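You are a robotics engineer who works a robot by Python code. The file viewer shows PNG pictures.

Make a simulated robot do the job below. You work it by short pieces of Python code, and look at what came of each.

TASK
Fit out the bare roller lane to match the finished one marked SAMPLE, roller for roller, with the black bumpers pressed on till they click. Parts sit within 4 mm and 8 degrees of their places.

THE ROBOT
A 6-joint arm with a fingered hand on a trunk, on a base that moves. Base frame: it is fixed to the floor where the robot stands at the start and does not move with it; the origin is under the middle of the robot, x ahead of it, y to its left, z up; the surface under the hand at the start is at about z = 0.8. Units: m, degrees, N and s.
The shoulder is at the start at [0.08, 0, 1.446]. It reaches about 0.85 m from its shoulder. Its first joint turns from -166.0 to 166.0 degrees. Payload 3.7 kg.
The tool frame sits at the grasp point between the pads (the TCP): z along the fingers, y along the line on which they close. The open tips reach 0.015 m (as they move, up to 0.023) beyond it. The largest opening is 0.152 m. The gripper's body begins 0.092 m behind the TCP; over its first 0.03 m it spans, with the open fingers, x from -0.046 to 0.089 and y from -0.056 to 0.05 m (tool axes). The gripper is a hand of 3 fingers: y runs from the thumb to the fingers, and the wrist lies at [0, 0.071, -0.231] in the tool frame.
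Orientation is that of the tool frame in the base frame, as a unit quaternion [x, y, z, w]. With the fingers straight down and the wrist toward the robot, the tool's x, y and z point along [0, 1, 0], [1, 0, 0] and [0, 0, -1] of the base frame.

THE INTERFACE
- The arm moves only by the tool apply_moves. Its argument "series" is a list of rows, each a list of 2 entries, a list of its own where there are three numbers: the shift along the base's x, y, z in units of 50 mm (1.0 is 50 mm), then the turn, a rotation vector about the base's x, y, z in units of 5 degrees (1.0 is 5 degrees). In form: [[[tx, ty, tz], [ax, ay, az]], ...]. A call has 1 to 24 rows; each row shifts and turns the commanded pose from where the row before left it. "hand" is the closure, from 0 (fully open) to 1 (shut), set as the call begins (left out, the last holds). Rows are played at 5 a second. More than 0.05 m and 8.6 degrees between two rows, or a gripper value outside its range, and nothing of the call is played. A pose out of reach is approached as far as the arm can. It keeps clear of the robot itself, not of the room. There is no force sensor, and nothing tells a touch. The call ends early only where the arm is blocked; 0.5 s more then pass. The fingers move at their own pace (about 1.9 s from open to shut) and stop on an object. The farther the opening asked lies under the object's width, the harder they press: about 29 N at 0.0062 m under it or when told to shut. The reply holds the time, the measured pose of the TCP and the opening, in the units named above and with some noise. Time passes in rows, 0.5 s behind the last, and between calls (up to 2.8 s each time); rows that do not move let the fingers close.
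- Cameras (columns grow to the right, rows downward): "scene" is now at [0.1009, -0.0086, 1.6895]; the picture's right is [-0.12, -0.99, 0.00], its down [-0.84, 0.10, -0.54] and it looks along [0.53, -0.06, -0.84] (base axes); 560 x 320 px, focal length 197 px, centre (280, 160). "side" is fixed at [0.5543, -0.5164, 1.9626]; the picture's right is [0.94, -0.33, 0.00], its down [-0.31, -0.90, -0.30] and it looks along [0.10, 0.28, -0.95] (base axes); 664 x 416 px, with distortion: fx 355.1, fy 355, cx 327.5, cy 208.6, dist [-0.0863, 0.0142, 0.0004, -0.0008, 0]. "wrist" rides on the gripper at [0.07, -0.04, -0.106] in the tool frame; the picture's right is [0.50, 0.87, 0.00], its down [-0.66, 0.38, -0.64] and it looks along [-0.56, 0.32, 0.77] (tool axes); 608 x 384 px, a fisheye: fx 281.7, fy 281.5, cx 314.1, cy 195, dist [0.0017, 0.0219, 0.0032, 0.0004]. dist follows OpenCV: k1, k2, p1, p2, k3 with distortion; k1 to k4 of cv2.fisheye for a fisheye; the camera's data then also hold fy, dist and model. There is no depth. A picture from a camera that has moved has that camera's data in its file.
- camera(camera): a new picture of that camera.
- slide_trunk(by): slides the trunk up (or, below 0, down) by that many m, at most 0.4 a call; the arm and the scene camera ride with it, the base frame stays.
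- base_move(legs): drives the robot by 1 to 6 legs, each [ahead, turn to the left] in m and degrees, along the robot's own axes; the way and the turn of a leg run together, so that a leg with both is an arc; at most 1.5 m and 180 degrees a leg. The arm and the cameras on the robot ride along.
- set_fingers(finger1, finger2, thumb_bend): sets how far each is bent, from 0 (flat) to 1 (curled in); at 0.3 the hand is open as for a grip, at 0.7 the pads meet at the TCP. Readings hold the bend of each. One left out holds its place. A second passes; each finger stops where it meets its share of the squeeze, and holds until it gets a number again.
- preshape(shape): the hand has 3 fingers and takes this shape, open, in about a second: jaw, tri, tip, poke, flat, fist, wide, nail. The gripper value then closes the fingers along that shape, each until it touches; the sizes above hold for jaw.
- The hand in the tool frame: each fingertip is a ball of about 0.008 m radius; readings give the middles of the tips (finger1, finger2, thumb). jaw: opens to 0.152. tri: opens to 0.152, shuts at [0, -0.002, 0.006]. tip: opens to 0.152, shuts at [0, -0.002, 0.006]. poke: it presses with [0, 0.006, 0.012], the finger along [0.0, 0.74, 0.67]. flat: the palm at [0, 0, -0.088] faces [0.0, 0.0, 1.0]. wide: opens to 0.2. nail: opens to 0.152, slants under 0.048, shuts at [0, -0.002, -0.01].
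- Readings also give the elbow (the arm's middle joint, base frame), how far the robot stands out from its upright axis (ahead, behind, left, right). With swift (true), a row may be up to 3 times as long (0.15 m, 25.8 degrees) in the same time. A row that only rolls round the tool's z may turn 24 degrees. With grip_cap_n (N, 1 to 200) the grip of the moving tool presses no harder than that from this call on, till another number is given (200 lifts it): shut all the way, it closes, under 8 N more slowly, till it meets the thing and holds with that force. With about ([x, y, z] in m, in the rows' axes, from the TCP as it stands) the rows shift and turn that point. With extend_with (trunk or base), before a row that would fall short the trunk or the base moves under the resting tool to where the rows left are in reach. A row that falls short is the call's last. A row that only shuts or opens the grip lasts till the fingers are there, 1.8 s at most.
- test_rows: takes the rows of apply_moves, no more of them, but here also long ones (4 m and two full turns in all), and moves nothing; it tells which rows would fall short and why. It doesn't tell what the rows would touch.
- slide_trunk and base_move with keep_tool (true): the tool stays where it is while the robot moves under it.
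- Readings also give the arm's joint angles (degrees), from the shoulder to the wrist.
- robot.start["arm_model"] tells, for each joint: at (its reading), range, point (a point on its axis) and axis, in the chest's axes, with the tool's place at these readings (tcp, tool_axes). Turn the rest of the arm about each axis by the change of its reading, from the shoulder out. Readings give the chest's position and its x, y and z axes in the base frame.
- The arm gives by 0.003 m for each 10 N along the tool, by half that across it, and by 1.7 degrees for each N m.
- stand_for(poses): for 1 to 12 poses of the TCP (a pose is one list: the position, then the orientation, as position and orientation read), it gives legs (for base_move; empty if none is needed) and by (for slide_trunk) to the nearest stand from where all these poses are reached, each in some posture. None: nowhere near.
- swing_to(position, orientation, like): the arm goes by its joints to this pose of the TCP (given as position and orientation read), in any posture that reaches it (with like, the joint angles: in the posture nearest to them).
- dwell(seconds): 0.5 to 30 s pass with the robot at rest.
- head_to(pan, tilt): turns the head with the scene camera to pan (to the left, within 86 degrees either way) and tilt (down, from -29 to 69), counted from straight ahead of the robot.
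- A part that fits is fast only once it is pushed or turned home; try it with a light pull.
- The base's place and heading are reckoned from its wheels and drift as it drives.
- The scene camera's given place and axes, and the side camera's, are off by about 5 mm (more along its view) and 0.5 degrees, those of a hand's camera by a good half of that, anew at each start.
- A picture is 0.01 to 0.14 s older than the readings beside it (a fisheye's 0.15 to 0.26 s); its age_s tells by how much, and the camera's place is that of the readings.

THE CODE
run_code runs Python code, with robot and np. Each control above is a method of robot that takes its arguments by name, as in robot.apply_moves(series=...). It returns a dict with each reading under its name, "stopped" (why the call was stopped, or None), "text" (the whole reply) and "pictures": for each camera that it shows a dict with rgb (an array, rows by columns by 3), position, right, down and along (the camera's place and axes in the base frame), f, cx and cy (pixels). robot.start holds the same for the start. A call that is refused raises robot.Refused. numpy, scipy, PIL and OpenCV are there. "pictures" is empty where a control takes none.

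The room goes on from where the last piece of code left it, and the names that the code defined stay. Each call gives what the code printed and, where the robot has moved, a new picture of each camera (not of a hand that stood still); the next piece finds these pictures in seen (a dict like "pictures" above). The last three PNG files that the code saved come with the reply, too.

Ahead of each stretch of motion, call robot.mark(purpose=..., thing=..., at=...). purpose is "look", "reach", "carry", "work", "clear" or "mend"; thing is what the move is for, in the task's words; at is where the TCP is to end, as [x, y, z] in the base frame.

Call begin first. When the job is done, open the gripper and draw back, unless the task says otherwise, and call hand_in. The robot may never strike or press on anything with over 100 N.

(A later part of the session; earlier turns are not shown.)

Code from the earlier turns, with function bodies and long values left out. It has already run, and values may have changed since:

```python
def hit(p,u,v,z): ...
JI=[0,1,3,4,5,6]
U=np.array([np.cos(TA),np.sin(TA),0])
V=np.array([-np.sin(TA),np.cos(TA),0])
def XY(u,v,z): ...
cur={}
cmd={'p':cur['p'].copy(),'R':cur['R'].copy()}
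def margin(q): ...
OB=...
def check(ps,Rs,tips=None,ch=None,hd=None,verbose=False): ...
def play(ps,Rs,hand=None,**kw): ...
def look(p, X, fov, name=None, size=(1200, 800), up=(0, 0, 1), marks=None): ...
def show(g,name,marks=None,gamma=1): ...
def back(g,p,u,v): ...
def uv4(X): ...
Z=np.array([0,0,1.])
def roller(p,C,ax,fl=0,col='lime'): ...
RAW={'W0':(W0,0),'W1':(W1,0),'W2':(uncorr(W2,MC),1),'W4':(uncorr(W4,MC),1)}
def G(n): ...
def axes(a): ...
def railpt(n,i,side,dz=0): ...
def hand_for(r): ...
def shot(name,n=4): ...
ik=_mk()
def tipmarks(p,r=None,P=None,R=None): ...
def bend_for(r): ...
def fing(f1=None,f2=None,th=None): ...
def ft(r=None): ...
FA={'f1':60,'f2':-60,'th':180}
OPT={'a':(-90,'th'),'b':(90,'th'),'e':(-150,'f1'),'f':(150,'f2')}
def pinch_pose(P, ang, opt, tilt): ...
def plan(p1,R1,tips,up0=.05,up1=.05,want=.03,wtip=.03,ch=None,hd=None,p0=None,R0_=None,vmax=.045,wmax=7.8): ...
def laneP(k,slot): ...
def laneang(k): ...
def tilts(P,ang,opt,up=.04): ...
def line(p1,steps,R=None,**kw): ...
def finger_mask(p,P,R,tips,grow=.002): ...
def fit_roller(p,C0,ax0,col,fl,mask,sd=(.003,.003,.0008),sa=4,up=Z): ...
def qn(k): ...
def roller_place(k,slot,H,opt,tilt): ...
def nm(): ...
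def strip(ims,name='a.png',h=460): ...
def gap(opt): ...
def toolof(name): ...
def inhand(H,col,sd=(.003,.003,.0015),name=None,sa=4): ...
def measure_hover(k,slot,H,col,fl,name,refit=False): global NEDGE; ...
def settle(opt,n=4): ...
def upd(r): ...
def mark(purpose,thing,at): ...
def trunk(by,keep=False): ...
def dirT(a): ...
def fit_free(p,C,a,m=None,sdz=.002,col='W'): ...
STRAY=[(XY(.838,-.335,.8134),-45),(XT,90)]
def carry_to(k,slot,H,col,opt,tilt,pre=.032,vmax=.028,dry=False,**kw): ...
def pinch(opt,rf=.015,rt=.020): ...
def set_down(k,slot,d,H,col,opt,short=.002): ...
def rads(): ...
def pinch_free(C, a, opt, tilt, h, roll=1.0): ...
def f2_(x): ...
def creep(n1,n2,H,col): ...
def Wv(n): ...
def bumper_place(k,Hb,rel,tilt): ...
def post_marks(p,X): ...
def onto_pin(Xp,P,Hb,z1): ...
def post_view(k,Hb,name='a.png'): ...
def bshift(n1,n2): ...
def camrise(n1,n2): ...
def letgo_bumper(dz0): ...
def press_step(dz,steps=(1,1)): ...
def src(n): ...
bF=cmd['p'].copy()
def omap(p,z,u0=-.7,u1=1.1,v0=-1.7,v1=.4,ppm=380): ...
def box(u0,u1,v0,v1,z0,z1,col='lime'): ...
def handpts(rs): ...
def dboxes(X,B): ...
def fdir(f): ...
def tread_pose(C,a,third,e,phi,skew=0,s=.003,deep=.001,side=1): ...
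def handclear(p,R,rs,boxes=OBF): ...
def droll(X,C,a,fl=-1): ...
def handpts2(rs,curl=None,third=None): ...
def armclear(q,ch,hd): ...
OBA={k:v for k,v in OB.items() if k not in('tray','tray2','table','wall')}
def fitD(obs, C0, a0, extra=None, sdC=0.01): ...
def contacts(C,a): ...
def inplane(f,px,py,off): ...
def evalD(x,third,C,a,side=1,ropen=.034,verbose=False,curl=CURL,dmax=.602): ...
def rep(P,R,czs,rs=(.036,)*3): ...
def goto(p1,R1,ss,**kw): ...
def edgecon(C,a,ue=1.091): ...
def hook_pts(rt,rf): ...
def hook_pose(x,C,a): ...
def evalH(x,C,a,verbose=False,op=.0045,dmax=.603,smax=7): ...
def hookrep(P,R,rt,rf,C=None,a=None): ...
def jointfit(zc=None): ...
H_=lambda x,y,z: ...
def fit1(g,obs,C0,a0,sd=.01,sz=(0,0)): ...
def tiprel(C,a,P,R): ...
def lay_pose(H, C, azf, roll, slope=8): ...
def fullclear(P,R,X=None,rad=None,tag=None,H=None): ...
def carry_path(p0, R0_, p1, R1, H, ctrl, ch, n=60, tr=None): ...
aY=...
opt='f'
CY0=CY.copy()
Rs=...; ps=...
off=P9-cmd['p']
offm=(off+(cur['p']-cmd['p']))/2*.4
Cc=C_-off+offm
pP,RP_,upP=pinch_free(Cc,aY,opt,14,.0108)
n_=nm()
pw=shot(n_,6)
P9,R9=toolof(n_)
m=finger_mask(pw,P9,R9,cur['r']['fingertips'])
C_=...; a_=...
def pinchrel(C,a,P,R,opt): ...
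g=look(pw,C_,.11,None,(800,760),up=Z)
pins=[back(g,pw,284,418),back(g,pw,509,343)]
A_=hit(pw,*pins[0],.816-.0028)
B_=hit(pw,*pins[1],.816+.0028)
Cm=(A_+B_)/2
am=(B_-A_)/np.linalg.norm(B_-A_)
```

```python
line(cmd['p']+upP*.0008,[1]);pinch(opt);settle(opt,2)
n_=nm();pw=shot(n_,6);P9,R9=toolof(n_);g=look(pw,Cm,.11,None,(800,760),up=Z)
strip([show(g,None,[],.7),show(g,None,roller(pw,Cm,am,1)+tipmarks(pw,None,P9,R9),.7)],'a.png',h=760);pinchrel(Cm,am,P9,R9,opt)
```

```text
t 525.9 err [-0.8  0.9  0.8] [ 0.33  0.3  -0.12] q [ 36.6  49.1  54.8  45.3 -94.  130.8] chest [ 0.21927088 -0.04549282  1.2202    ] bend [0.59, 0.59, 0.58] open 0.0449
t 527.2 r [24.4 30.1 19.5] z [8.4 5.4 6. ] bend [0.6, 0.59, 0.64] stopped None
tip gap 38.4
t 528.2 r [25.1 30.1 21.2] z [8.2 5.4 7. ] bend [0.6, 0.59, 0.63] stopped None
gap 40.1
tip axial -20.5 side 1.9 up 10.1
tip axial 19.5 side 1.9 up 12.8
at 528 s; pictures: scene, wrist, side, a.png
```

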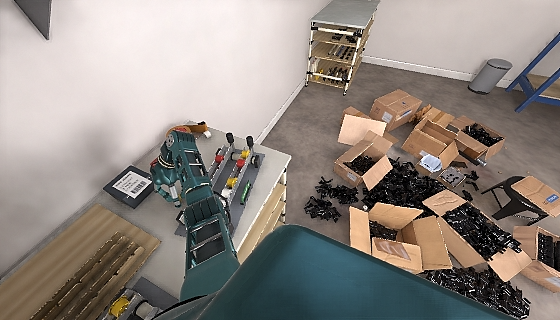

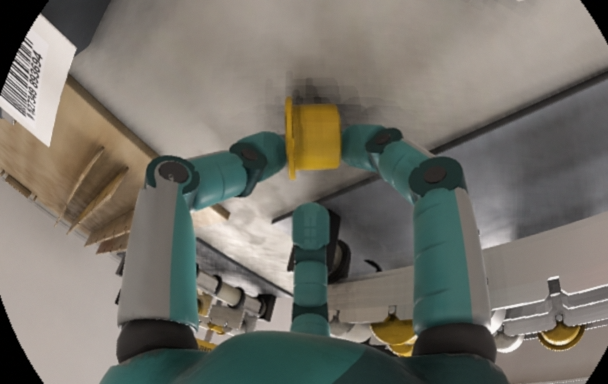

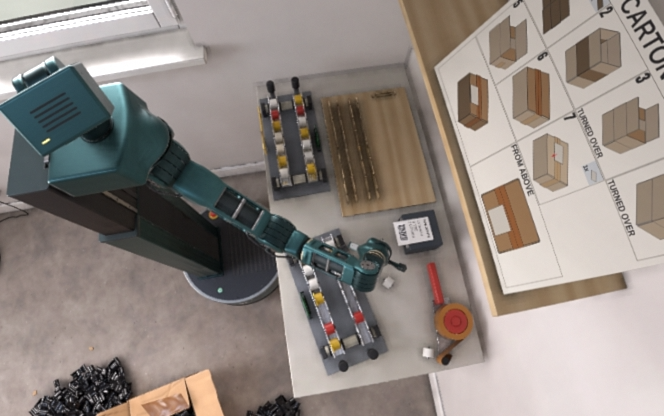

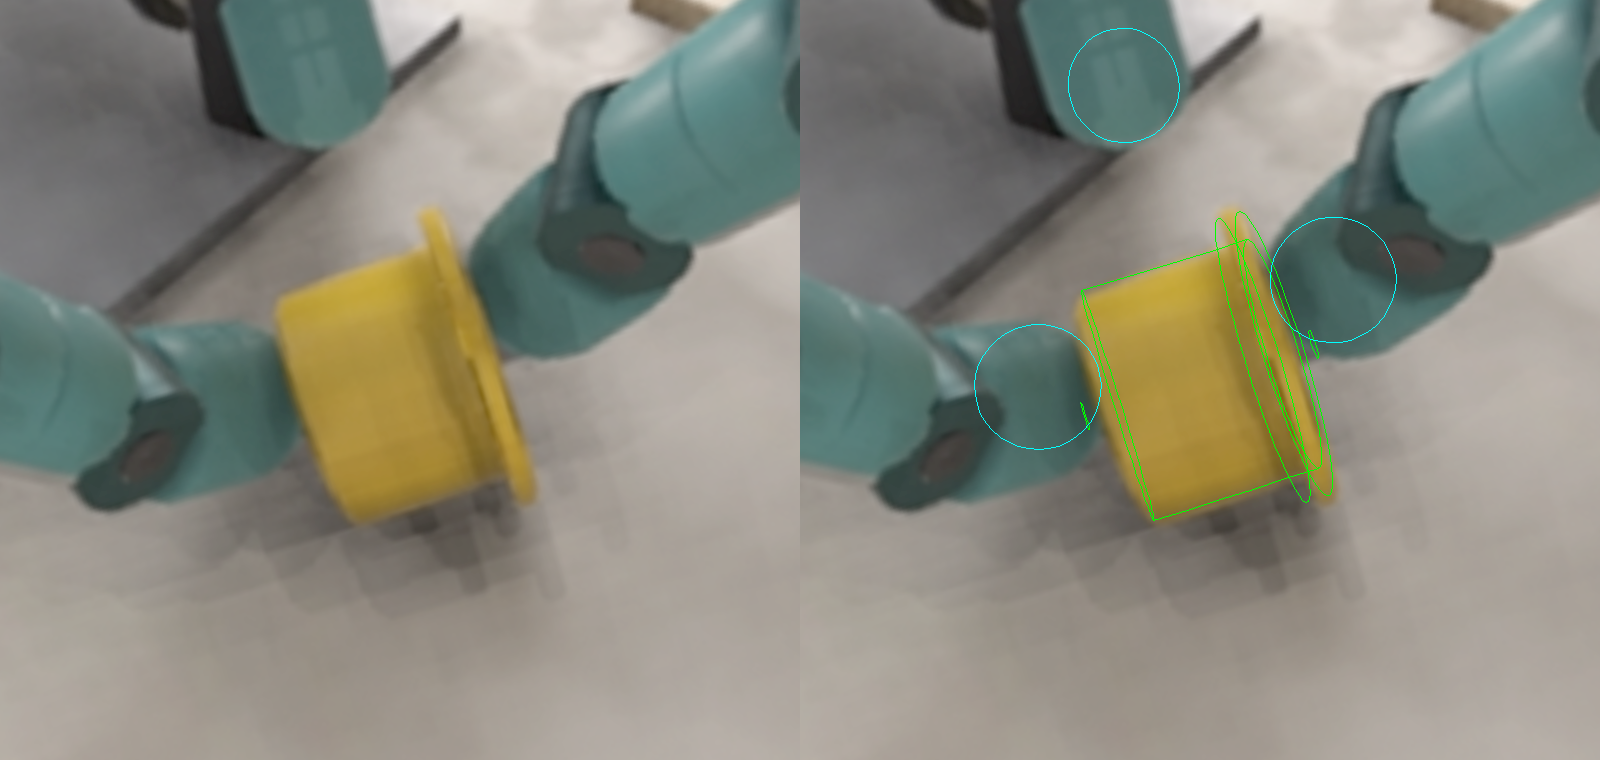

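```python
m=finger_mask(pw,P9,R9,cur['r']['fingertips']);aa=(am+aY)/np.linalg.norm(am+aY);C_=Cm+Z*.001
for it in range(2): C_,_,e=fit_roller(pw,C_,aa,'Y',1,m,sd=(.003,.003,.00005),sa=.01)
H0=(R9.T@(C_-P9),R9.T@(-aa));print(H0);n0=n_
pF,RF=roller_place(1,3,H0,opt,14);mark('mend','yellow roller, to far slot 3',pF)
line(cmd['p']+Z*.025,[.04,.16,.42,.72,.93,1]);ft();print(gap(opt))
n_=nm();pw=shot(n_,6);P9,R9=toolof(n_);C_=P9+R9@H0[0];print('creep px',creep(n0,n_,H0,'Y'))
g=look(pw,C_,.11,None,(800,760),up=Z)
strip([show(g,None,[],.7),show(g,None,roller(pw,C_,R9@H0[1],-1)+tipmarks(pw,None,P9,R9),.7)],'a.png',h=760)
```

```text
roller fit: shift (axial, along, up) mm [-0.6  1.3 -0. ] axis deg [0. 0.] n 79 rms px 0.95
roller fit: shift (axial, along, up) mm [-0. -0. -0.] axis deg [0. 0.] n 79 rms px 0.96
(array([ 0.01271231, -0.0050856 ,  0.01789982]), array([ 0.5168623 ,  0.85587508, -0.01819922]))
t 529.8 err [0.2 0.  0.5] [ 0.25  0.22 -0.22] q [ 36.6  49.9  58.4  45.6 -97.2 134. ] chest [ 0.21927088 -0.04549282  1.2202    ] bend [0.62, 0.59, 0.63] open 0.0239
t 529.8 r [21.9 30.1 22.9] z [8.9 5.4 7.1] bend [0.62, 0.59, 0.63] stopped None
38.35805000257443
creep px [-2.275 -2.386]
at 530 s; pictures: scene, wrist, side, a.png
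```

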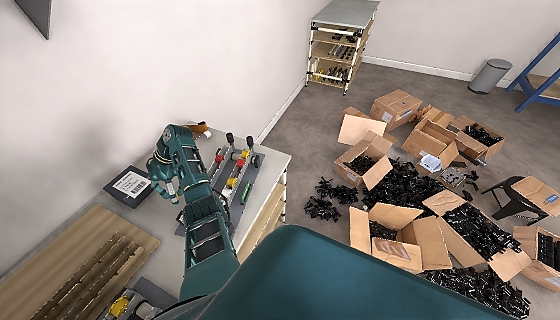

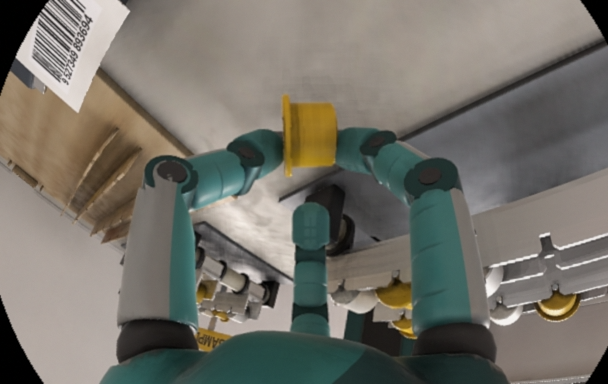

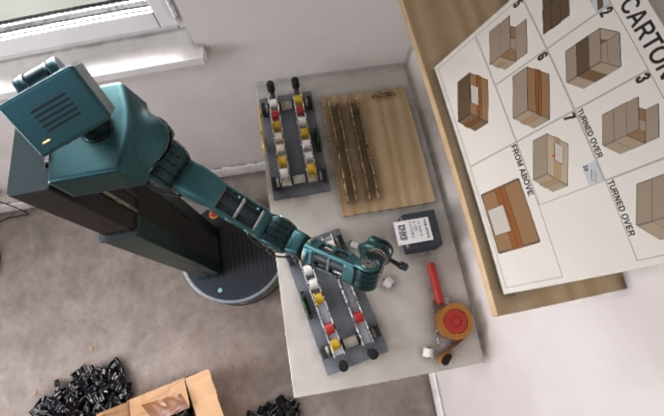

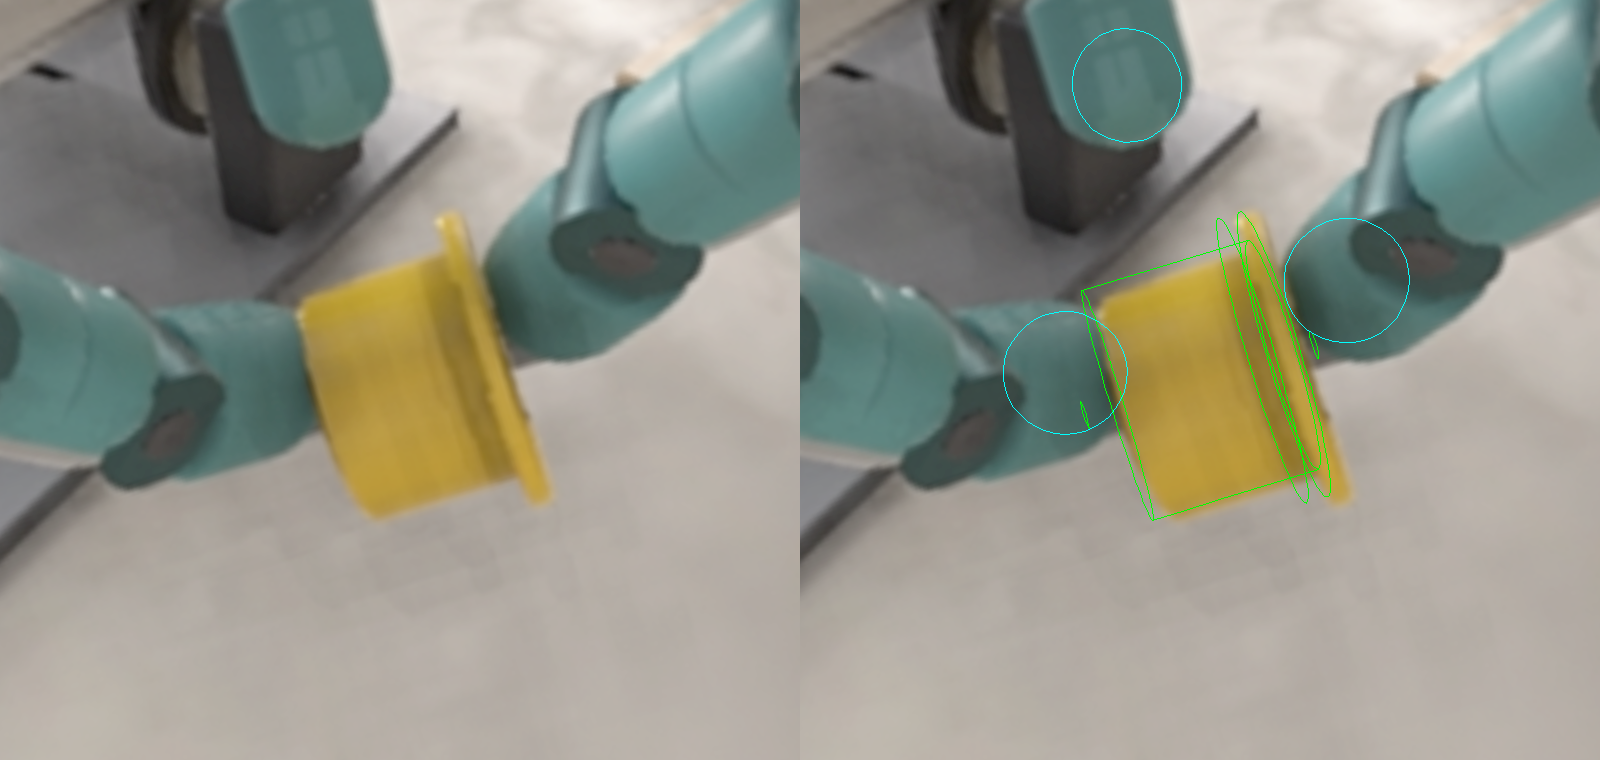

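```python
Hs=(H0[0]-H0[1]*.0025,H0[1]);H1,n,im=inhand(Hs,'Y',name=n_,sd=(.002,.002,.001),sa=3);print(H1,n,np.degrees(np.arccos(H1[1]@H0[1])));im.save('a.png')
pinchrel(P9+R9@H1[0],R9@H1[1],P9,R9,opt)
def ptips(opt,r=.03,r3=None):
    t=OPT[opt][1];r3=R3 if r3 is None else r3;return [fdir(f)*(r3 if f==t else r)+Z*.006 for f in FA]
R3=.030
for t in(10,14,18):
    pF,RF=roller_place(1,3,H1,opt,t);q,d=ik(pF,RF,cur['ch'],cur['hd']);print(t,q[JI].round(),round(d,3),armclear(q,cur['ch'],cur['hd']));pinchrel(pF+RF@H1[0],RF@H1[1],pF,RF,opt)
carry_to(1,3,H1,'Y',opt,14,pre=.02,dry=True)
```

```text
roller fit: shift (axial, along, up) mm [-0.6 -0.3 -1.4] axis deg [ 5.3 -7.6] n 75 rms px 0.47
roller fit: shift (axial, along, up) mm [-0.   0.1 -0.2] axis deg [ 0.3 -0.3] n 75 rms px 0.47
(array([ 0.01152545, -0.00805476,  0.01944379]), array([0.45895178, 0.87793227, 0.13637521])) 75 9.552726508944328
tip axial 18.2 side -2.0 up 13.1
tip axial -20.0 side 0.6 up 10.2
10 [ 45.  52.  69.  17. -96. 158.] 0.539 (np.float64(0.08687101310660073), 'lane8')
tip axial 18.2 side -0.8 up 13.2
tip axial -20.0 side 1.5 up 10.1
14 [ 46.  55.  62.  20. -96. 158.] 0.554 (np.float64(0.10069855104334036), 'lane8')
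tip axial 18.2 side -1.7 up 13.1
tip axial -20.0 side 0.8 up 10.2
18 [ 47.  58.  54.  22. -95. 158.] 0.57 (np.float64(0.11779163554020813), 'lane8')
tip axial 18.2 side -2.6 up 13.0
tip axial -20.0 side 0.1 up 10.2
{'arm': 0.076, 'tip': 0.033, 'margin': 10.2, 'zmax': 0.968, 'q': [46.0, 58.0, 64.0, 20.0, -102.0, 160.0]}
[ 0.7929 -0.2306  0.8471] tilt 18 axis -18 [ 36.  50.  60.  46. -98. 135.]
[ 0.7925 -0.2316  0.8633] tilt 18 axis -18 [  36.   51.   61.   46. -100.  137.]
[ 0.7852 -0.2491  0.8808] tilt 17 axis -16 [  38.   53.   63.   44. -102.  140.]
[ 0.7766 -0.2707  0.8949] tilt 16 axis -14 [  39.   54.   64.   41. -103.  144.]
[ 0.7685 -0.2914  0.9105] tilt 16 axis -11 [  40.   56.   65.   38. -103.  147.]
[ 0.7603 -0.3111  0.9275] tilt 15 axis -8 [  41.   58.   65.   34. -104.  151.]
[ 0.7494 -0.3315  0.9413] tilt 15 axis -6 [  42.   59.   65.   30. -105.  155.]
[ 0.7347 -0.3525  0.9452] tilt 15 axis -3 [  44.   60.   65.   26. -105.  158.]
[ 0.7185 -0.3718  0.938 ] tilt 16 axis -1 [  45.   60.   65.   22. -104.  160.]
[ 0.7107 -0.3803  0.9258] tilt 16 axis -0 [  46.   59.   64.   20. -102.  160.]
[ 0.7099 -0.381   0.9157] tilt 16 axis -0 [  46.   58.   64.   20. -101.  160.]
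[ 0.7099 -0.381   0.9096] tilt 16 axis -0 [  46.   57.   64.   20. -100.  160.]
at 530 s; pictures: a.png
```

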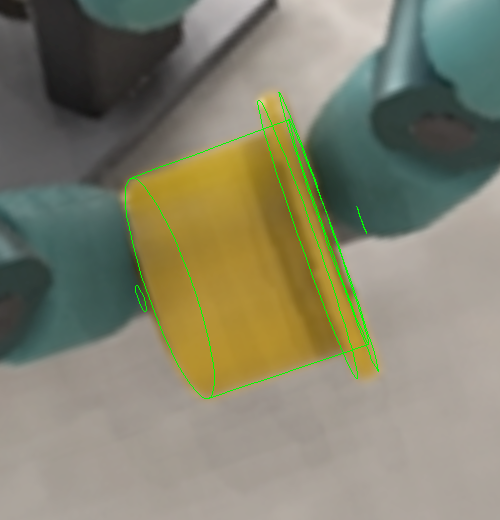

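```python
ah=H1[1]*.7+H0[1]*.3;ah/=np.linalg.norm(ah);H1u=(H1[0]*.7+Hs[0]*.3,ah)
_mark=mark
def mark(purpose,thing,at): _mark('mend' if purpose in('carry','reach') else purpose,thing,at)
d,H2,im=carry_to(1,3,H1u,'Y',opt,13,pre=.02,wtip=.022,vmax=.024);im.save('a.png');print(gap(opt))
```

```text
{'arm': 0.076, 'tip': 0.023, 'margin': 9.9, 'zmax': 0.961, 'q': [47.0, 56.0, 69.0, 21.0, -101.0, 162.0]}
t 532.6 err [-0.2  0.1 -0.6] [0.11 0.29 0.11] q [  47.    55.2   68.1   21.  -100.1  161.3] chest [ 0.2192721  -0.04569282  1.2203    ] bend [0.61, 0.59, 0.63] open 0.0225
t 532.6 r [24.1 30.1 19.6] z [8.4 5.4 4.9] bend [0.61, 0.59, 0.63] stopped None
roller fit: shift (axial, along, up) mm [ 1.4 -0.2  0.6] axis deg [-2.9 -4.8] n 74 rms px 0.47
rail in view: dn -0.1 (score 77) ds -2.2 (score 63) n 121
to go: along -1.4 across 0.1 down 32.7; axis yaw -0.1 tilt -0.2
37.63761416455618
at 533 s; pictures: scene, wrist, side, a.png
```

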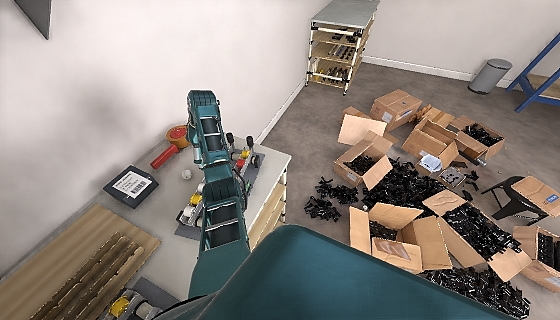

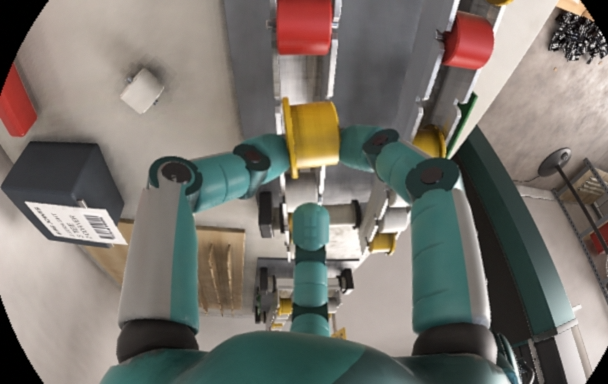

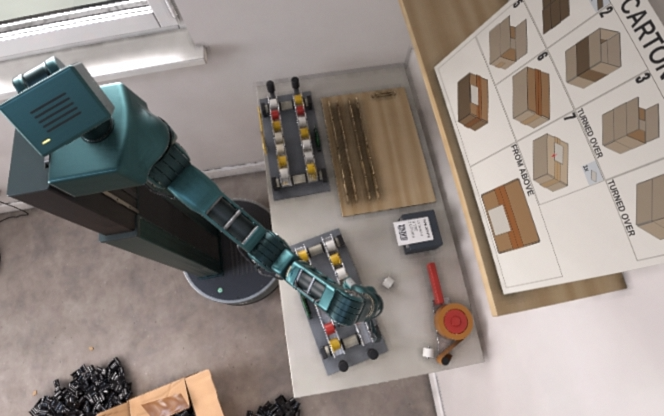

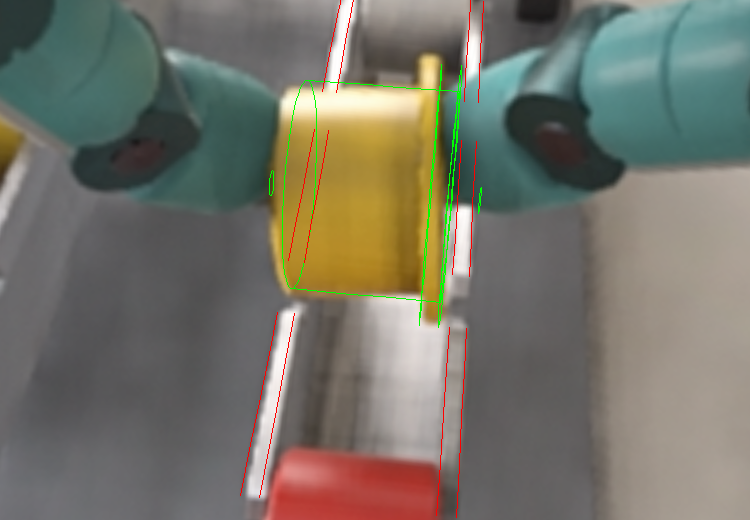

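```python
H3,n,im=inhand(H1u,'Y',name=list(RAW)[-1],sd=(.002,.003,.001),sa=3);print(H3,n)
d,H2,im1=measure_hover(1,3,H3,'Y',-1,nm());strip([im1,im],'a.png',h=600)
P9,R9=toolof(list(RAW)[-1]);pinchrel(P9+R9@H3[0],R9@H3[1],P9,R9,opt)
```

```text
roller fit: shift (axial, along, up) mm [ 1.4 -0.3  0.7] axis deg [-3.  -4.7] n 74 rms px 0.45
roller fit: shift (axial, along, up) mm [ 0.  -0.1  0.1] axis deg [-0.1  0. ] n 74 rms px 0.46
(array([ 0.01243863, -0.00657595,  0.01822513]), array([0.53503142, 0.83016883, 0.15671979])) 74
roller fit: shift (axial, along, up) mm [-0.  0. -0.] axis deg [-0.  0.] n 74 rms px 0.45
rail in view: dn -0.1 (score 76) ds -2.2 (score 64) n 129
to go: along -0.9 across 1.6 down 33.5; axis yaw 3.1 tilt 4.4
tip axial 18.3 side -0.1 up 13.2
tip axial -19.2 side 0.4 up 10.8
at 533 s; pictures: a.png
```

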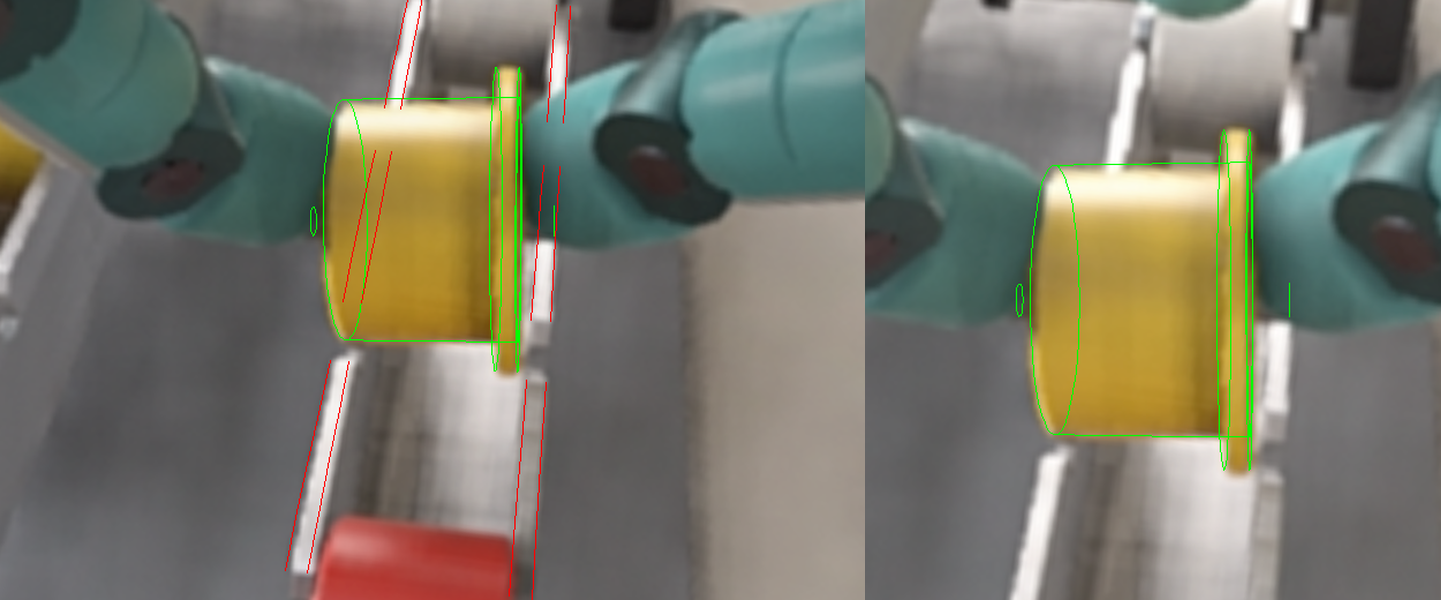

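```python
def release(opt,name):
    mark('clear',name,cmd['p']+Z*.05)
    t=OPT[opt][1];b=bend_for(.030);v={f:(None if f==t else b) for f in FA};fing(v['f1'],v['f2'],v['th'])
    for i in range(3):
        if min(r for r,f in zip(rads(),FA) if f!=t)>.0275: break
        upd(robot.dwell(seconds=.5));ft()
ok_,im=set_down(1,3,d,H2,'Y',opt,.0035);im.save('a.png');print(ok_)
```

```text
t 534.2 err [ 0.3 -0.4 -0.1] [ 0.28  0.01 -0.13] q [ 45.6  54.4  63.3  17.  -95.7 162.1] chest [ 0.2192721  -0.04569282  1.2203    ] bend [0.61, 0.59, 0.63] open 0.0225
t 534.2 r [24.1 30.1 19.6] z [8.4 5.4 4.9] bend [0.61, 0.59, 0.63] stopped None
roller fit: shift (axial, along, up) mm [-0.4  0.  -0.2] axis deg [ 1.1 -1.2] n 54 rms px 0.53
stands 0.7 above aim
t 535.4 r [31.3 30.1 30.8] z [6.4 5.4 6.8] bend [0.58, 0.59, 0.58] stopped None
True
at 535 s; pictures: scene, wrist, side, a.png
```

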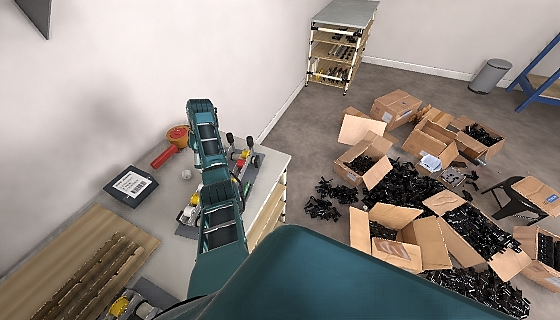

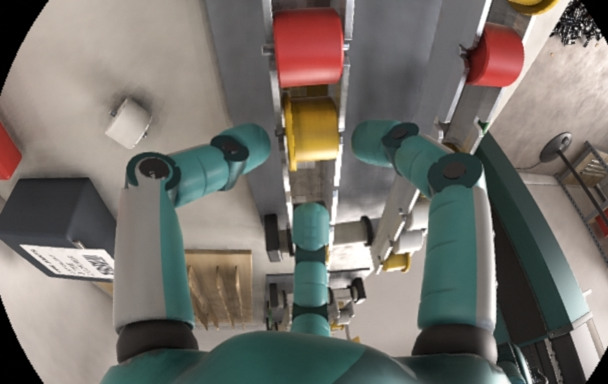

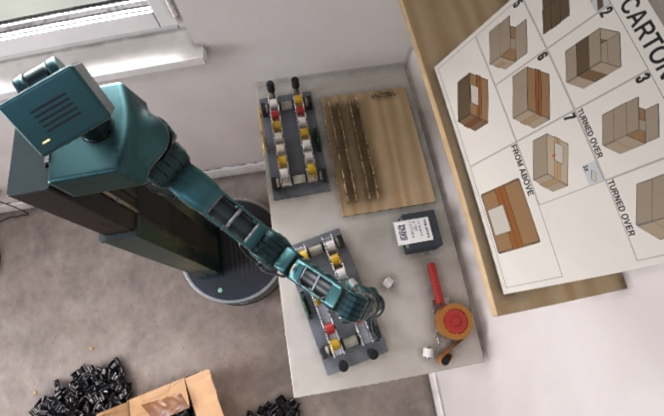

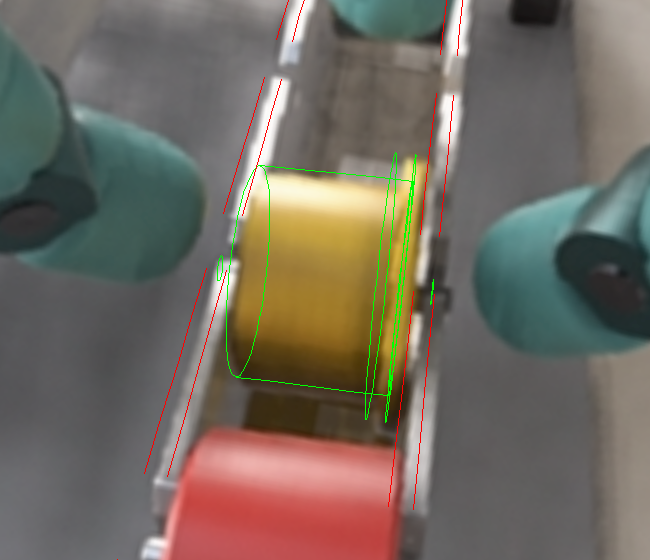

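```python
nA=list(RAW)[-1];ims=[];AA=[]
for n_ in(list(RAW)[-4],nA,'aBF2'):
    pw=Wv(n_);C_,a_,n=fit_free(pw,STRAY[0][0],dirT(-45),sdz=.0005);print(n_,uv4(C_),np.degrees(np.arctan2(a_@V,a_@U)),n);AA.append((C_,a_))
    g=look(pw,C_,.08,None,(520,520),up=Z);ims.append(show(g,None,roller(pw,C_,a_),.8))
strip(ims,'a.png',h=520)
CA=STRAY[0][0].copy()
def scan(C,ang,opt,r3=.03,ts=range(-24,37,6),czs=(None,),h=.0105,skip=('A',)):
    X,rad,tag=handpts([r3 if f==OPT[opt][1] else .03 for f in FA]);B={k:v for k,v in OBA.items() if k not in skip};o=[]
    for t in ts:
        p_,R_=pinch_pose(C+Z*h,ang,opt,t);D_=dboxes(p_+X@R_.T,list(B.values()))-rad[:,None];q,d=ik(p_,R_,cur['ch'],cur['hd']);q2,d2=ik(p_+Z*.04,R_,cur['ch'],cur['hd'])
        if q is not None and q2 is not None and d<.6 and min(margin(q),margin(q2))>2: o.append((t,round(float(D_.min()*1e3)),list(B)[D_.min(0).argmin()],round(float(armclear(q,cur['ch'],cur['hd'])[0]*1e3)),round(q[6]),round(margin(q))))
    print(opt,ang,o)
for o_ in 'abef':
    for an in(-45,135): scan(CA,an,o_)
for o_ in 'abef': print(o_,tilts(laneP(1,4),laneang(1),o_))
```

```text
roller fit: shift (axial, along, up) mm [ 2.2  0.9 -0.1] axis deg [0.7 2.5] n 76 rms px 0.52
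roller fit: shift (axial, along, up) mm [-0. -0. -0.] axis deg [0.1 2.5] n 76 rms px 0.53
roller fit: shift (axial, along, up) mm [-0. -0. -0.] axis deg [-0.1  2.6] n 76 rms px 0.52
W173 [ 0.839  -0.3371  0.8132] -45.708281531373615 76
roller fit: shift (axial, along, up) mm [ 2.6 -2.9  0.2] axis deg [1.5 3.1] n 75 rms px 0.76
roller fit: shift (axial, along, up) mm [0.  0.3 0.2] axis deg [0.2 3. ] n 73 rms px 0.72
roller fit: shift (axial, along, up) mm [0.  0.1 0.2] axis deg [-0.1  2.9] n 76 rms px 0.76
W176 [ 0.8416 -0.3352  0.814 ] -46.54683435171762 76
roller fit: shift (axial, along, up) mm [ 0.2 -1.6 -0. ] axis deg [-5.7 -7.3] n 43 rms px 0.72
roller fit: shift (axial, along, up) mm [-0.8 -0.4 -0. ] axis deg [ -3.2 -11.8] n 59 rms px 0.93
roller fit: shift (axial, along, up) mm [-0.  0. -0.] axis deg [ -0.3 -11.4] n 57 rms px 0.87
aBF2 [ 0.8388 -0.3332  0.8133] -35.812242726488556 57
a -45 []
a 135 []
b -45 []
b 135 []
e -45 [(-24, 2, 'table', 72, 149, 23), (-18, 6, 'table', 78, 152, 20), (-12, 10, 'table', 78, 155, 17), (-6, 15, 'table', 80, 157, 15), (0, 19, 'table', 85, 158, 14), (6, 19, 'table', 92, 160, 12), (12, 15, 'tape', 102, 162, 10), (18, 12, 'tape', 118, 164, 8)]
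e 135 []
f -45 [(6, 19, 'table', 113, -127, 35), (12, 18, 'table', 99, -130, 41), (18, 11, 'lane2', 90, -131, 41), (24, 1, 'lane2', 83, -133, 39), (30, -5, 'lane2', 79, -134, 38), (36, -10, 'lane2', 78, -135, 37)]
f 135 []
a []
b [6, 8, 10, 12, 14, 16, 18, 20, 22, 24, 26, 28, 30, 32, 34, 36]
e [34, 36]
f [6, 8, 10, 12]
at 535 s; pictures: a.png
```

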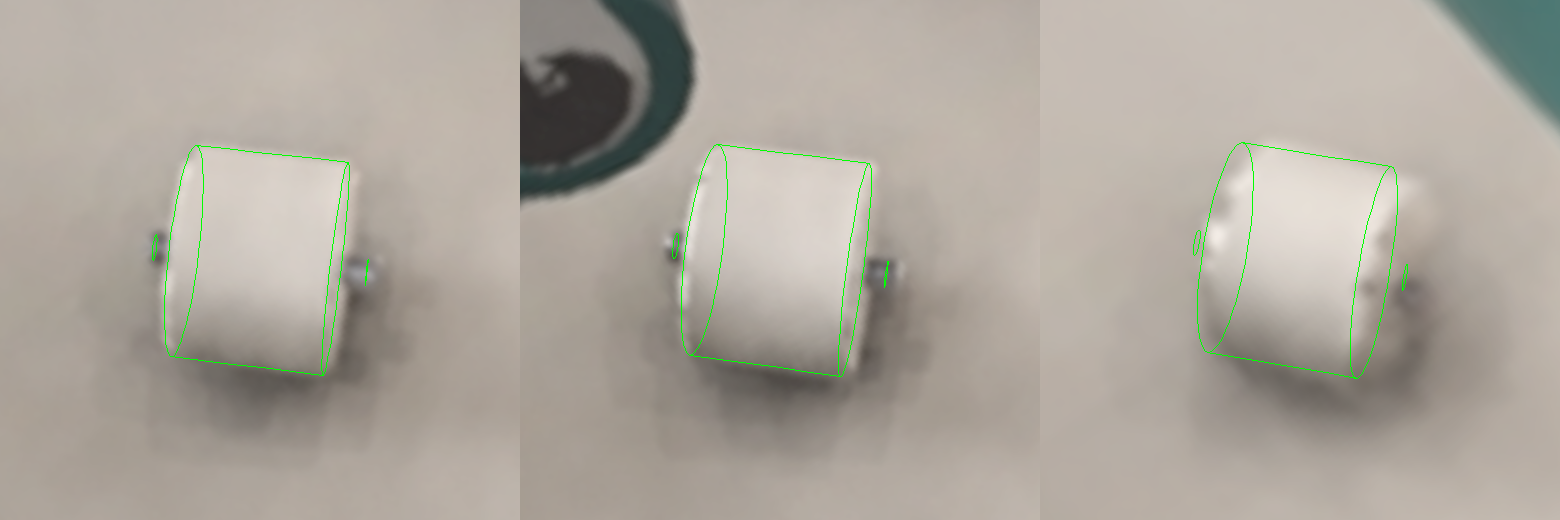

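```python
FILL={(-1,1):'Y',(-1,2):'R',(-1,4):'Y',(-1,5):'W',(-1,6):'W',(-1,7):'Y',(1,2):'R',(1,3):'Y',(1,5):'W',(1,6):'Y',(1,7):'W'}
bNp=XY((OB['bN'][0]+OB['bN'][1])/2,(OB['bN'][2]+OB['bN'][3])/2,0);bFp=bF*[1,1,0]
def laneclear(XW,rad,tag):
    o=[]
    for (k,s),c in FILL.items():
        D_=droll(XW,railpt(qn(k),s-4,0,-.0063),axes(G(qn(k))[3])[1],k if c=='Y' else 0)-rad;o.append((D_.min(),tag[D_.argmin()],'%s%d'%('nf'[k>0],s)))
    for n,b in(('bN',bNp),('bF',bFp)):
        d_=XW-b;D_=np.hypot(np.maximum(np.hypot(d_[:,0],d_[:,1])-.0145,0),np.maximum(d_[:,2]-.917,0))-rad;o.append((D_.min(),tag[D_.argmin()],n))
    m=min(o);return round(float(m[0]*1e3),1),str(m[1]),m[2]
def scanP(k,s,opt,ch=None,hd=None,r3=.03,ts=range(-12,37,4)):
    ch=cur['ch'] if ch is None else ch;hd=cur['hd'] if hd is None else hd;X,rad,tag=handpts([r3 if f==OPT[opt][1] else .03 for f in FA]);o=[]
    for t in ts:
        p_,R_=pinch_pose(laneP(k,s),laneang(k),opt,t);q,d=ik(p_,R_,ch,hd);q2,d2=ik(p_+Z*.05,R_,ch,hd);lc=laneclear(p_+X@R_.T,rad,tag)
        if q is not None and q2 is not None and max(d,d2)<.6 and min(margin(q),margin(q2))>2 and lc[0]>2 and armclear(q,ch,hd)[0]>.01: o.append((t,round(lc[0]),round(q[6])))
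    return o
for k,s in((1,4),(-1,3),(1,1)):
    for cz in(1.22,1.26,1.30):
        print(k,s,cz,{o_:scanP(k,s,o_,np.r_[cur['ch'][:2],cz]) for o_ in 'e'})
for cz in(1.24,1.26,1.28,1.3):
    print(cz,[(t,round(ik(*pinch_pose(CA+Z*.0105,-46,'e',t),np.r_[cur['ch'][:2],cz],cur['hd'])[1],3)) for t in(-12,0,12,18)])
```

```text
1 4 1.22 {'e': []}
1 4 1.26 {'e': [(20, 4, 104), (24, 7, 102), (28, 9, 101), (32, 11, 99), (36, 14, 98)]}
1 4 1.3 {'e': [(20, 4, 100), (24, 7, 99), (28, 9, 98), (32, 11, 97), (36, 14, 96)]}
-1 3 1.22 {'e': []}
-1 3 1.26 {'e': [(36, 16, 88)]}
-1 3 1.3 {'e': [(24, 8, 89), (28, 10, 88), (32, 13, 86), (36, 16, 85)]}
1 1 1.22 {'e': [(28, 4, 89), (32, 6, 88), (36, 8, 87)]}
1 1 1.26 {'e': [(28, 4, 86), (32, 6, 85), (36, 8, 84)]}
1 1 1.3 {'e': [(28, 4, 83), (32, 6, 82), (36, 8, 82)]}
1.24 [(-12, np.float64(0.582)), (0, np.float64(0.585)), (12, np.float64(0.595)), (18, np.float64(0.603))]
1.26 [(-12, np.float64(0.589)), (0, np.float64(0.591)), (12, np.float64(0.601)), (18, np.float64(0.609))]
1.28 [(-12, np.float64(0.597)), (0, np.float64(0.598)), (12, np.float64(0.608)), (18, np.float64(0.615))]
1.3 [(-12, np.float64(0.605)), (0, np.float64(0.606)), (12, np.float64(0.615)), (18, np.float64(0.623))]
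at 535 s; pictures: none, as the robot has not moved
```

```python
trunk(1.26-cur['ch'][2])
opt='e';CA=XY(.840,-.3362,.8134);aA=dirT(-46);pP,RP_,upP=pinch_free(CA,aA,opt,7,.0108);OB.pop('A');OBA.pop('A')
tipsK=[fdir(f)*r+Z*z for f in FA for r,z in((.03,.006),(.04,-.018),(.056,-.046))]
mark('mend','white roller on the table',pP)
ps,Rs,info=plan(pP+Z*.028,RP_,tipsK,up0=.004,up1=.03,want=.03,wtip=.025,vmax=.035);print(info);check(ps,Rs,tipsK)
X,rad,tag=handpts([.03]*3);print([(fullclear(P_,R_,X,rad,tag)[0],laneclear(P_+X@R_.T,rad,tag)[0]) for P_,R_ in zip(ps,Rs)])
assert min(fullclear(P_,R_,X,rad,tag)[0] for P_,R_ in zip(ps,Rs))>10
play(ps,Rs);ft()
n_=nm();pw=shot(n_,6);P9,R9=toolof(n_);m=finger_mask(pw,P9,R9,cur['r']['fingertips']);C_,a_,n=fit_free(pw,CA,aA,m,sdz=.0005)
print(uv4(C_),np.degrees(np.arctan2(a_@V,a_@U)),uv4(P9-cmd['p']))
g=look(pw,C_,.11,None,(800,760),up=Z)
strip([show(g,None,[],.9),show(g,None,roller(pw,C_,a_)+tipmarks(pw,None,P9,R9),.9)],'a.png',h=760)
```

```text
t 536.5 [ 0.7133 -0.3723  0.9406] [ 0.7126 -0.3723  0.9408] [ 0.21927759 -0.0465928   1.2601    ] [ 45.6  54.3  63.4  17.  -95.7 162.1]
{'rows': 7, 'arm': np.float64(0.081), 'tip': np.float64(0.025), 'margin': np.float64(10.0), 'zmax': np.float64(0.942), 'q': [32.0, 55.0, 42.0, 5.0, -61.0, 161.0]}
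rows 7 margin 10.0 dmax 0.589 jump 8 {'upper': (0.135, 'lane8'), 'fore': (0.124, 'shelf'), 'wrist': (0.081, 'tape'), 'cam': (0.084, 'tape'), 'tips': (0.026, 'lane3')} end q [ 32.  55.  42.   5. -61. 161.]
[(31.6, 34.0), (29.8, 30.1), (27.5, 30.2), (32.1, 39.1), (44.3, 52.1), (30.5, 64.6), (23.5, 65.1)]
t 538.4 err [-0.3  0.9  0.9] [ 0.26  0.03 -0.04] q [ 31.9  55.5  41.7   5.4 -60.8 161.1] chest [ 0.21897638 -0.04639464  1.2601    ] bend [0.58, 0.59, 0.58] open 0.0384
t 538.4 r [31.3 30.1 30.8] z [6.4 5.4 6.8] bend [0.58, 0.59, 0.58] stopped None
roller fit: shift (axial, along, up) mm [1.4 0.4 0. ] axis deg [1.2 4.9] n 39 rms px 0.38
roller fit: shift (axial, along, up) mm [ 0. -0.  0.] axis deg [0.2 4.8] n 39 rms px 0.38
roller fit: shift (axial, along, up) mm [ 0. -0.  0.] axis deg [-0.2  4.8] n 39 rms px 0.37
[ 0.8407 -0.3375  0.8135] -47.21580249913491 [0.0007 0.0001 0.0011]
at 538 s; pictures: scene, wrist, side, a.png
```

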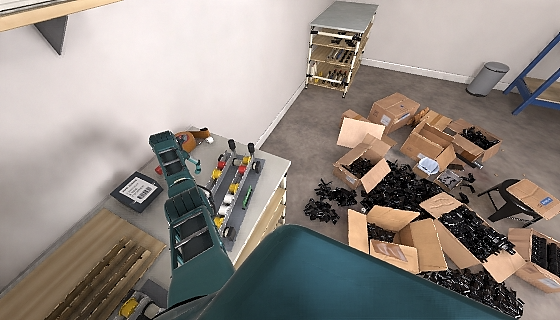

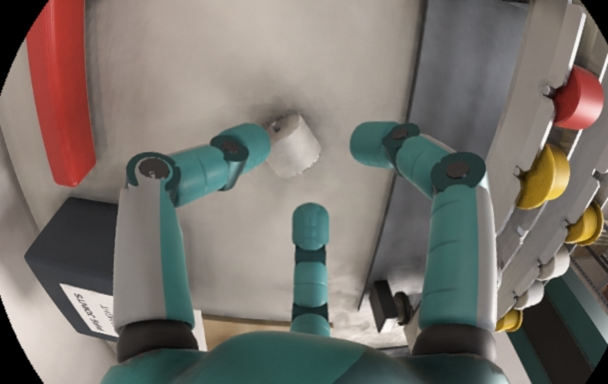

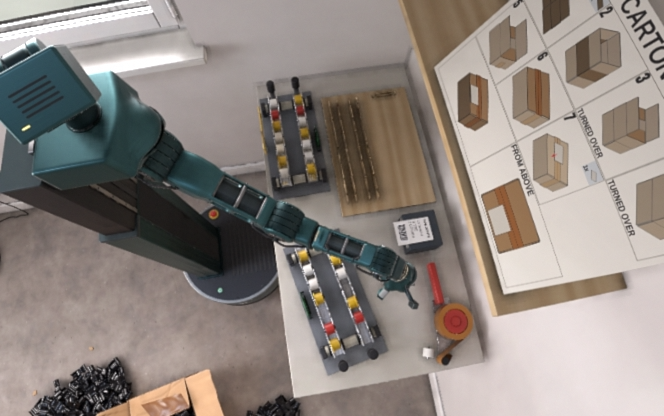

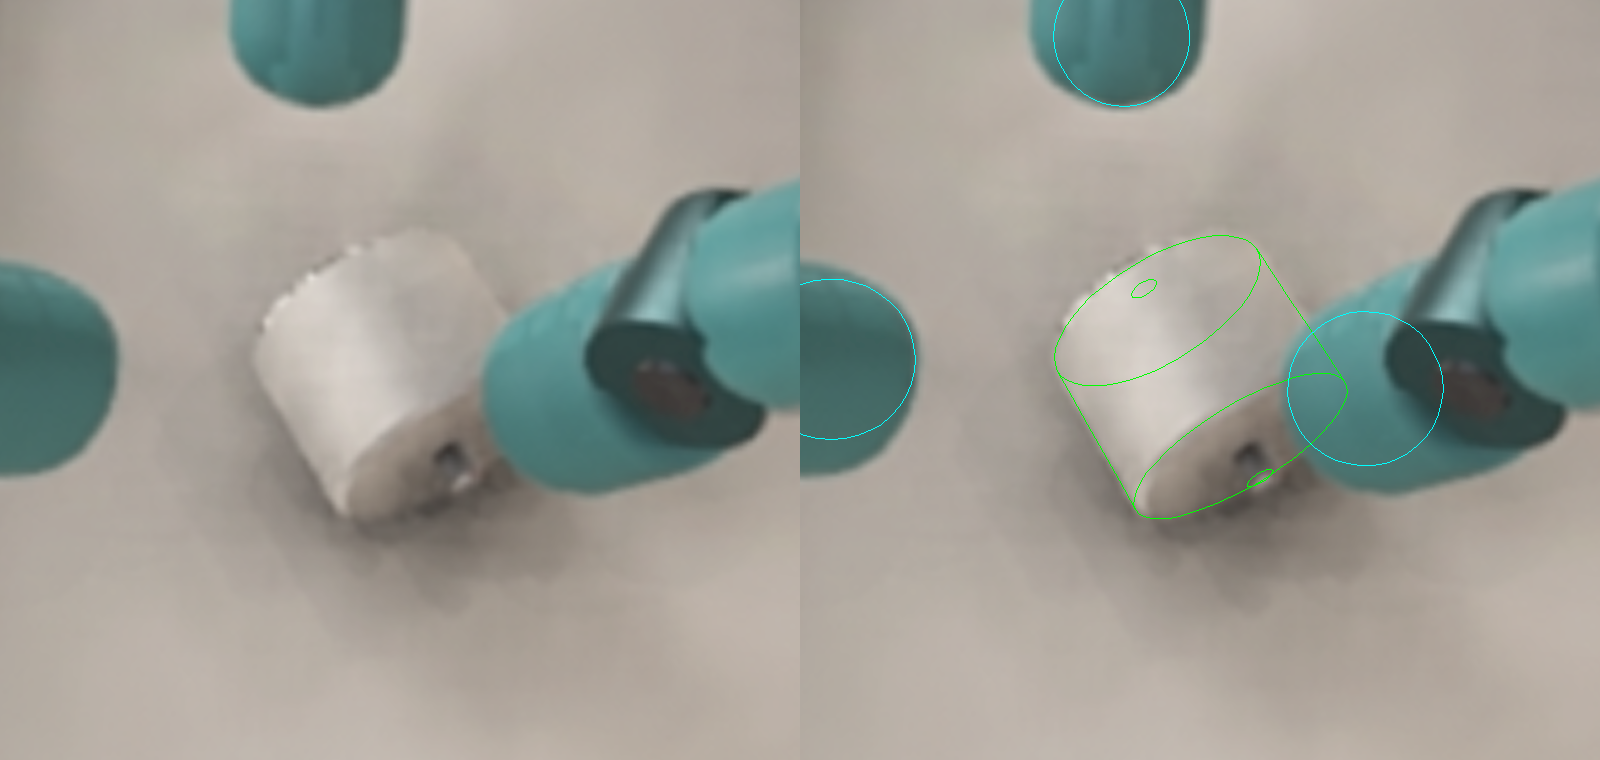

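```python
CA=XY(.8402,-.3372,.8136);aA=dirT(-46.6);pP,RP_,upP=pinch_free(CA,aA,opt,7,.011)
goto(pP,RP_,[.08,.3,.6,.85,.97,1]);pinch(opt);settle(opt,1)
n_=nm();pw=shot(n_,6);P9,R9=toolof(n_);m=finger_mask(pw,P9,R9,cur['r']['fingertips']);C_,a_,n=fit_free(pw,CA+(P9-cmd['p']),aA,m,sdz=.0005)
print(uv4(C_),np.degrees(np.arctan2(a_@V,a_@U)),uv4(P9-cmd['p']));pinchrel(C_,a_,P9,R9,opt)
g=look(pw,C_,.11,None,(800,760),up=Z)
strip([show(g,None,[],.9),show(g,None,roller(pw,C_,a_)+tipmarks(pw,None,P9,R9),.9)],'a.png',h=760)
```

```text
t 539.8 err [-2.1  0.3  2.3] [ 0.23  0.01 -0.01] q [ 32.1  56.2  34.4   5.6 -54.1 160.8] chest [ 0.21907576 -0.04629403  1.2601    ] bend [0.58, 0.59, 0.58] open 0.0384
t 541.0 r [31.3 23.2 20.4] z [6.4 9.  4.6] bend [0.58, 0.61, 0.63] stopped None
tip gap 38.3
t 541.5 r [31.3 21.8 21.6] z [6.4 8.5 4.4] bend [0.58, 0.62, 0.62] stopped None
gap 37.7
roller fit: shift (axial, along, up) mm [-1.   3.3  0.2] axis deg [0.1 3.3] n 35 rms px 0.28
roller fit: shift (axial, along, up) mm [0.  0.  0.1] axis deg [-0.1  2.1] n 34 rms px 0.27
roller fit: shift (axial, along, up) mm [0.1 0.  0.1] axis deg [0. 2.] n 34 rms px 0.28
[ 0.8379 -0.3382  0.8163] -46.63168255860651 [0.0007 0.0007 0.0022]
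tip axial -17.8 side -2.8 up 8.1
tip axial 19.6 side -2.9 up 12.2
at 541 s; pictures: scene, wrist, side, a.png
```

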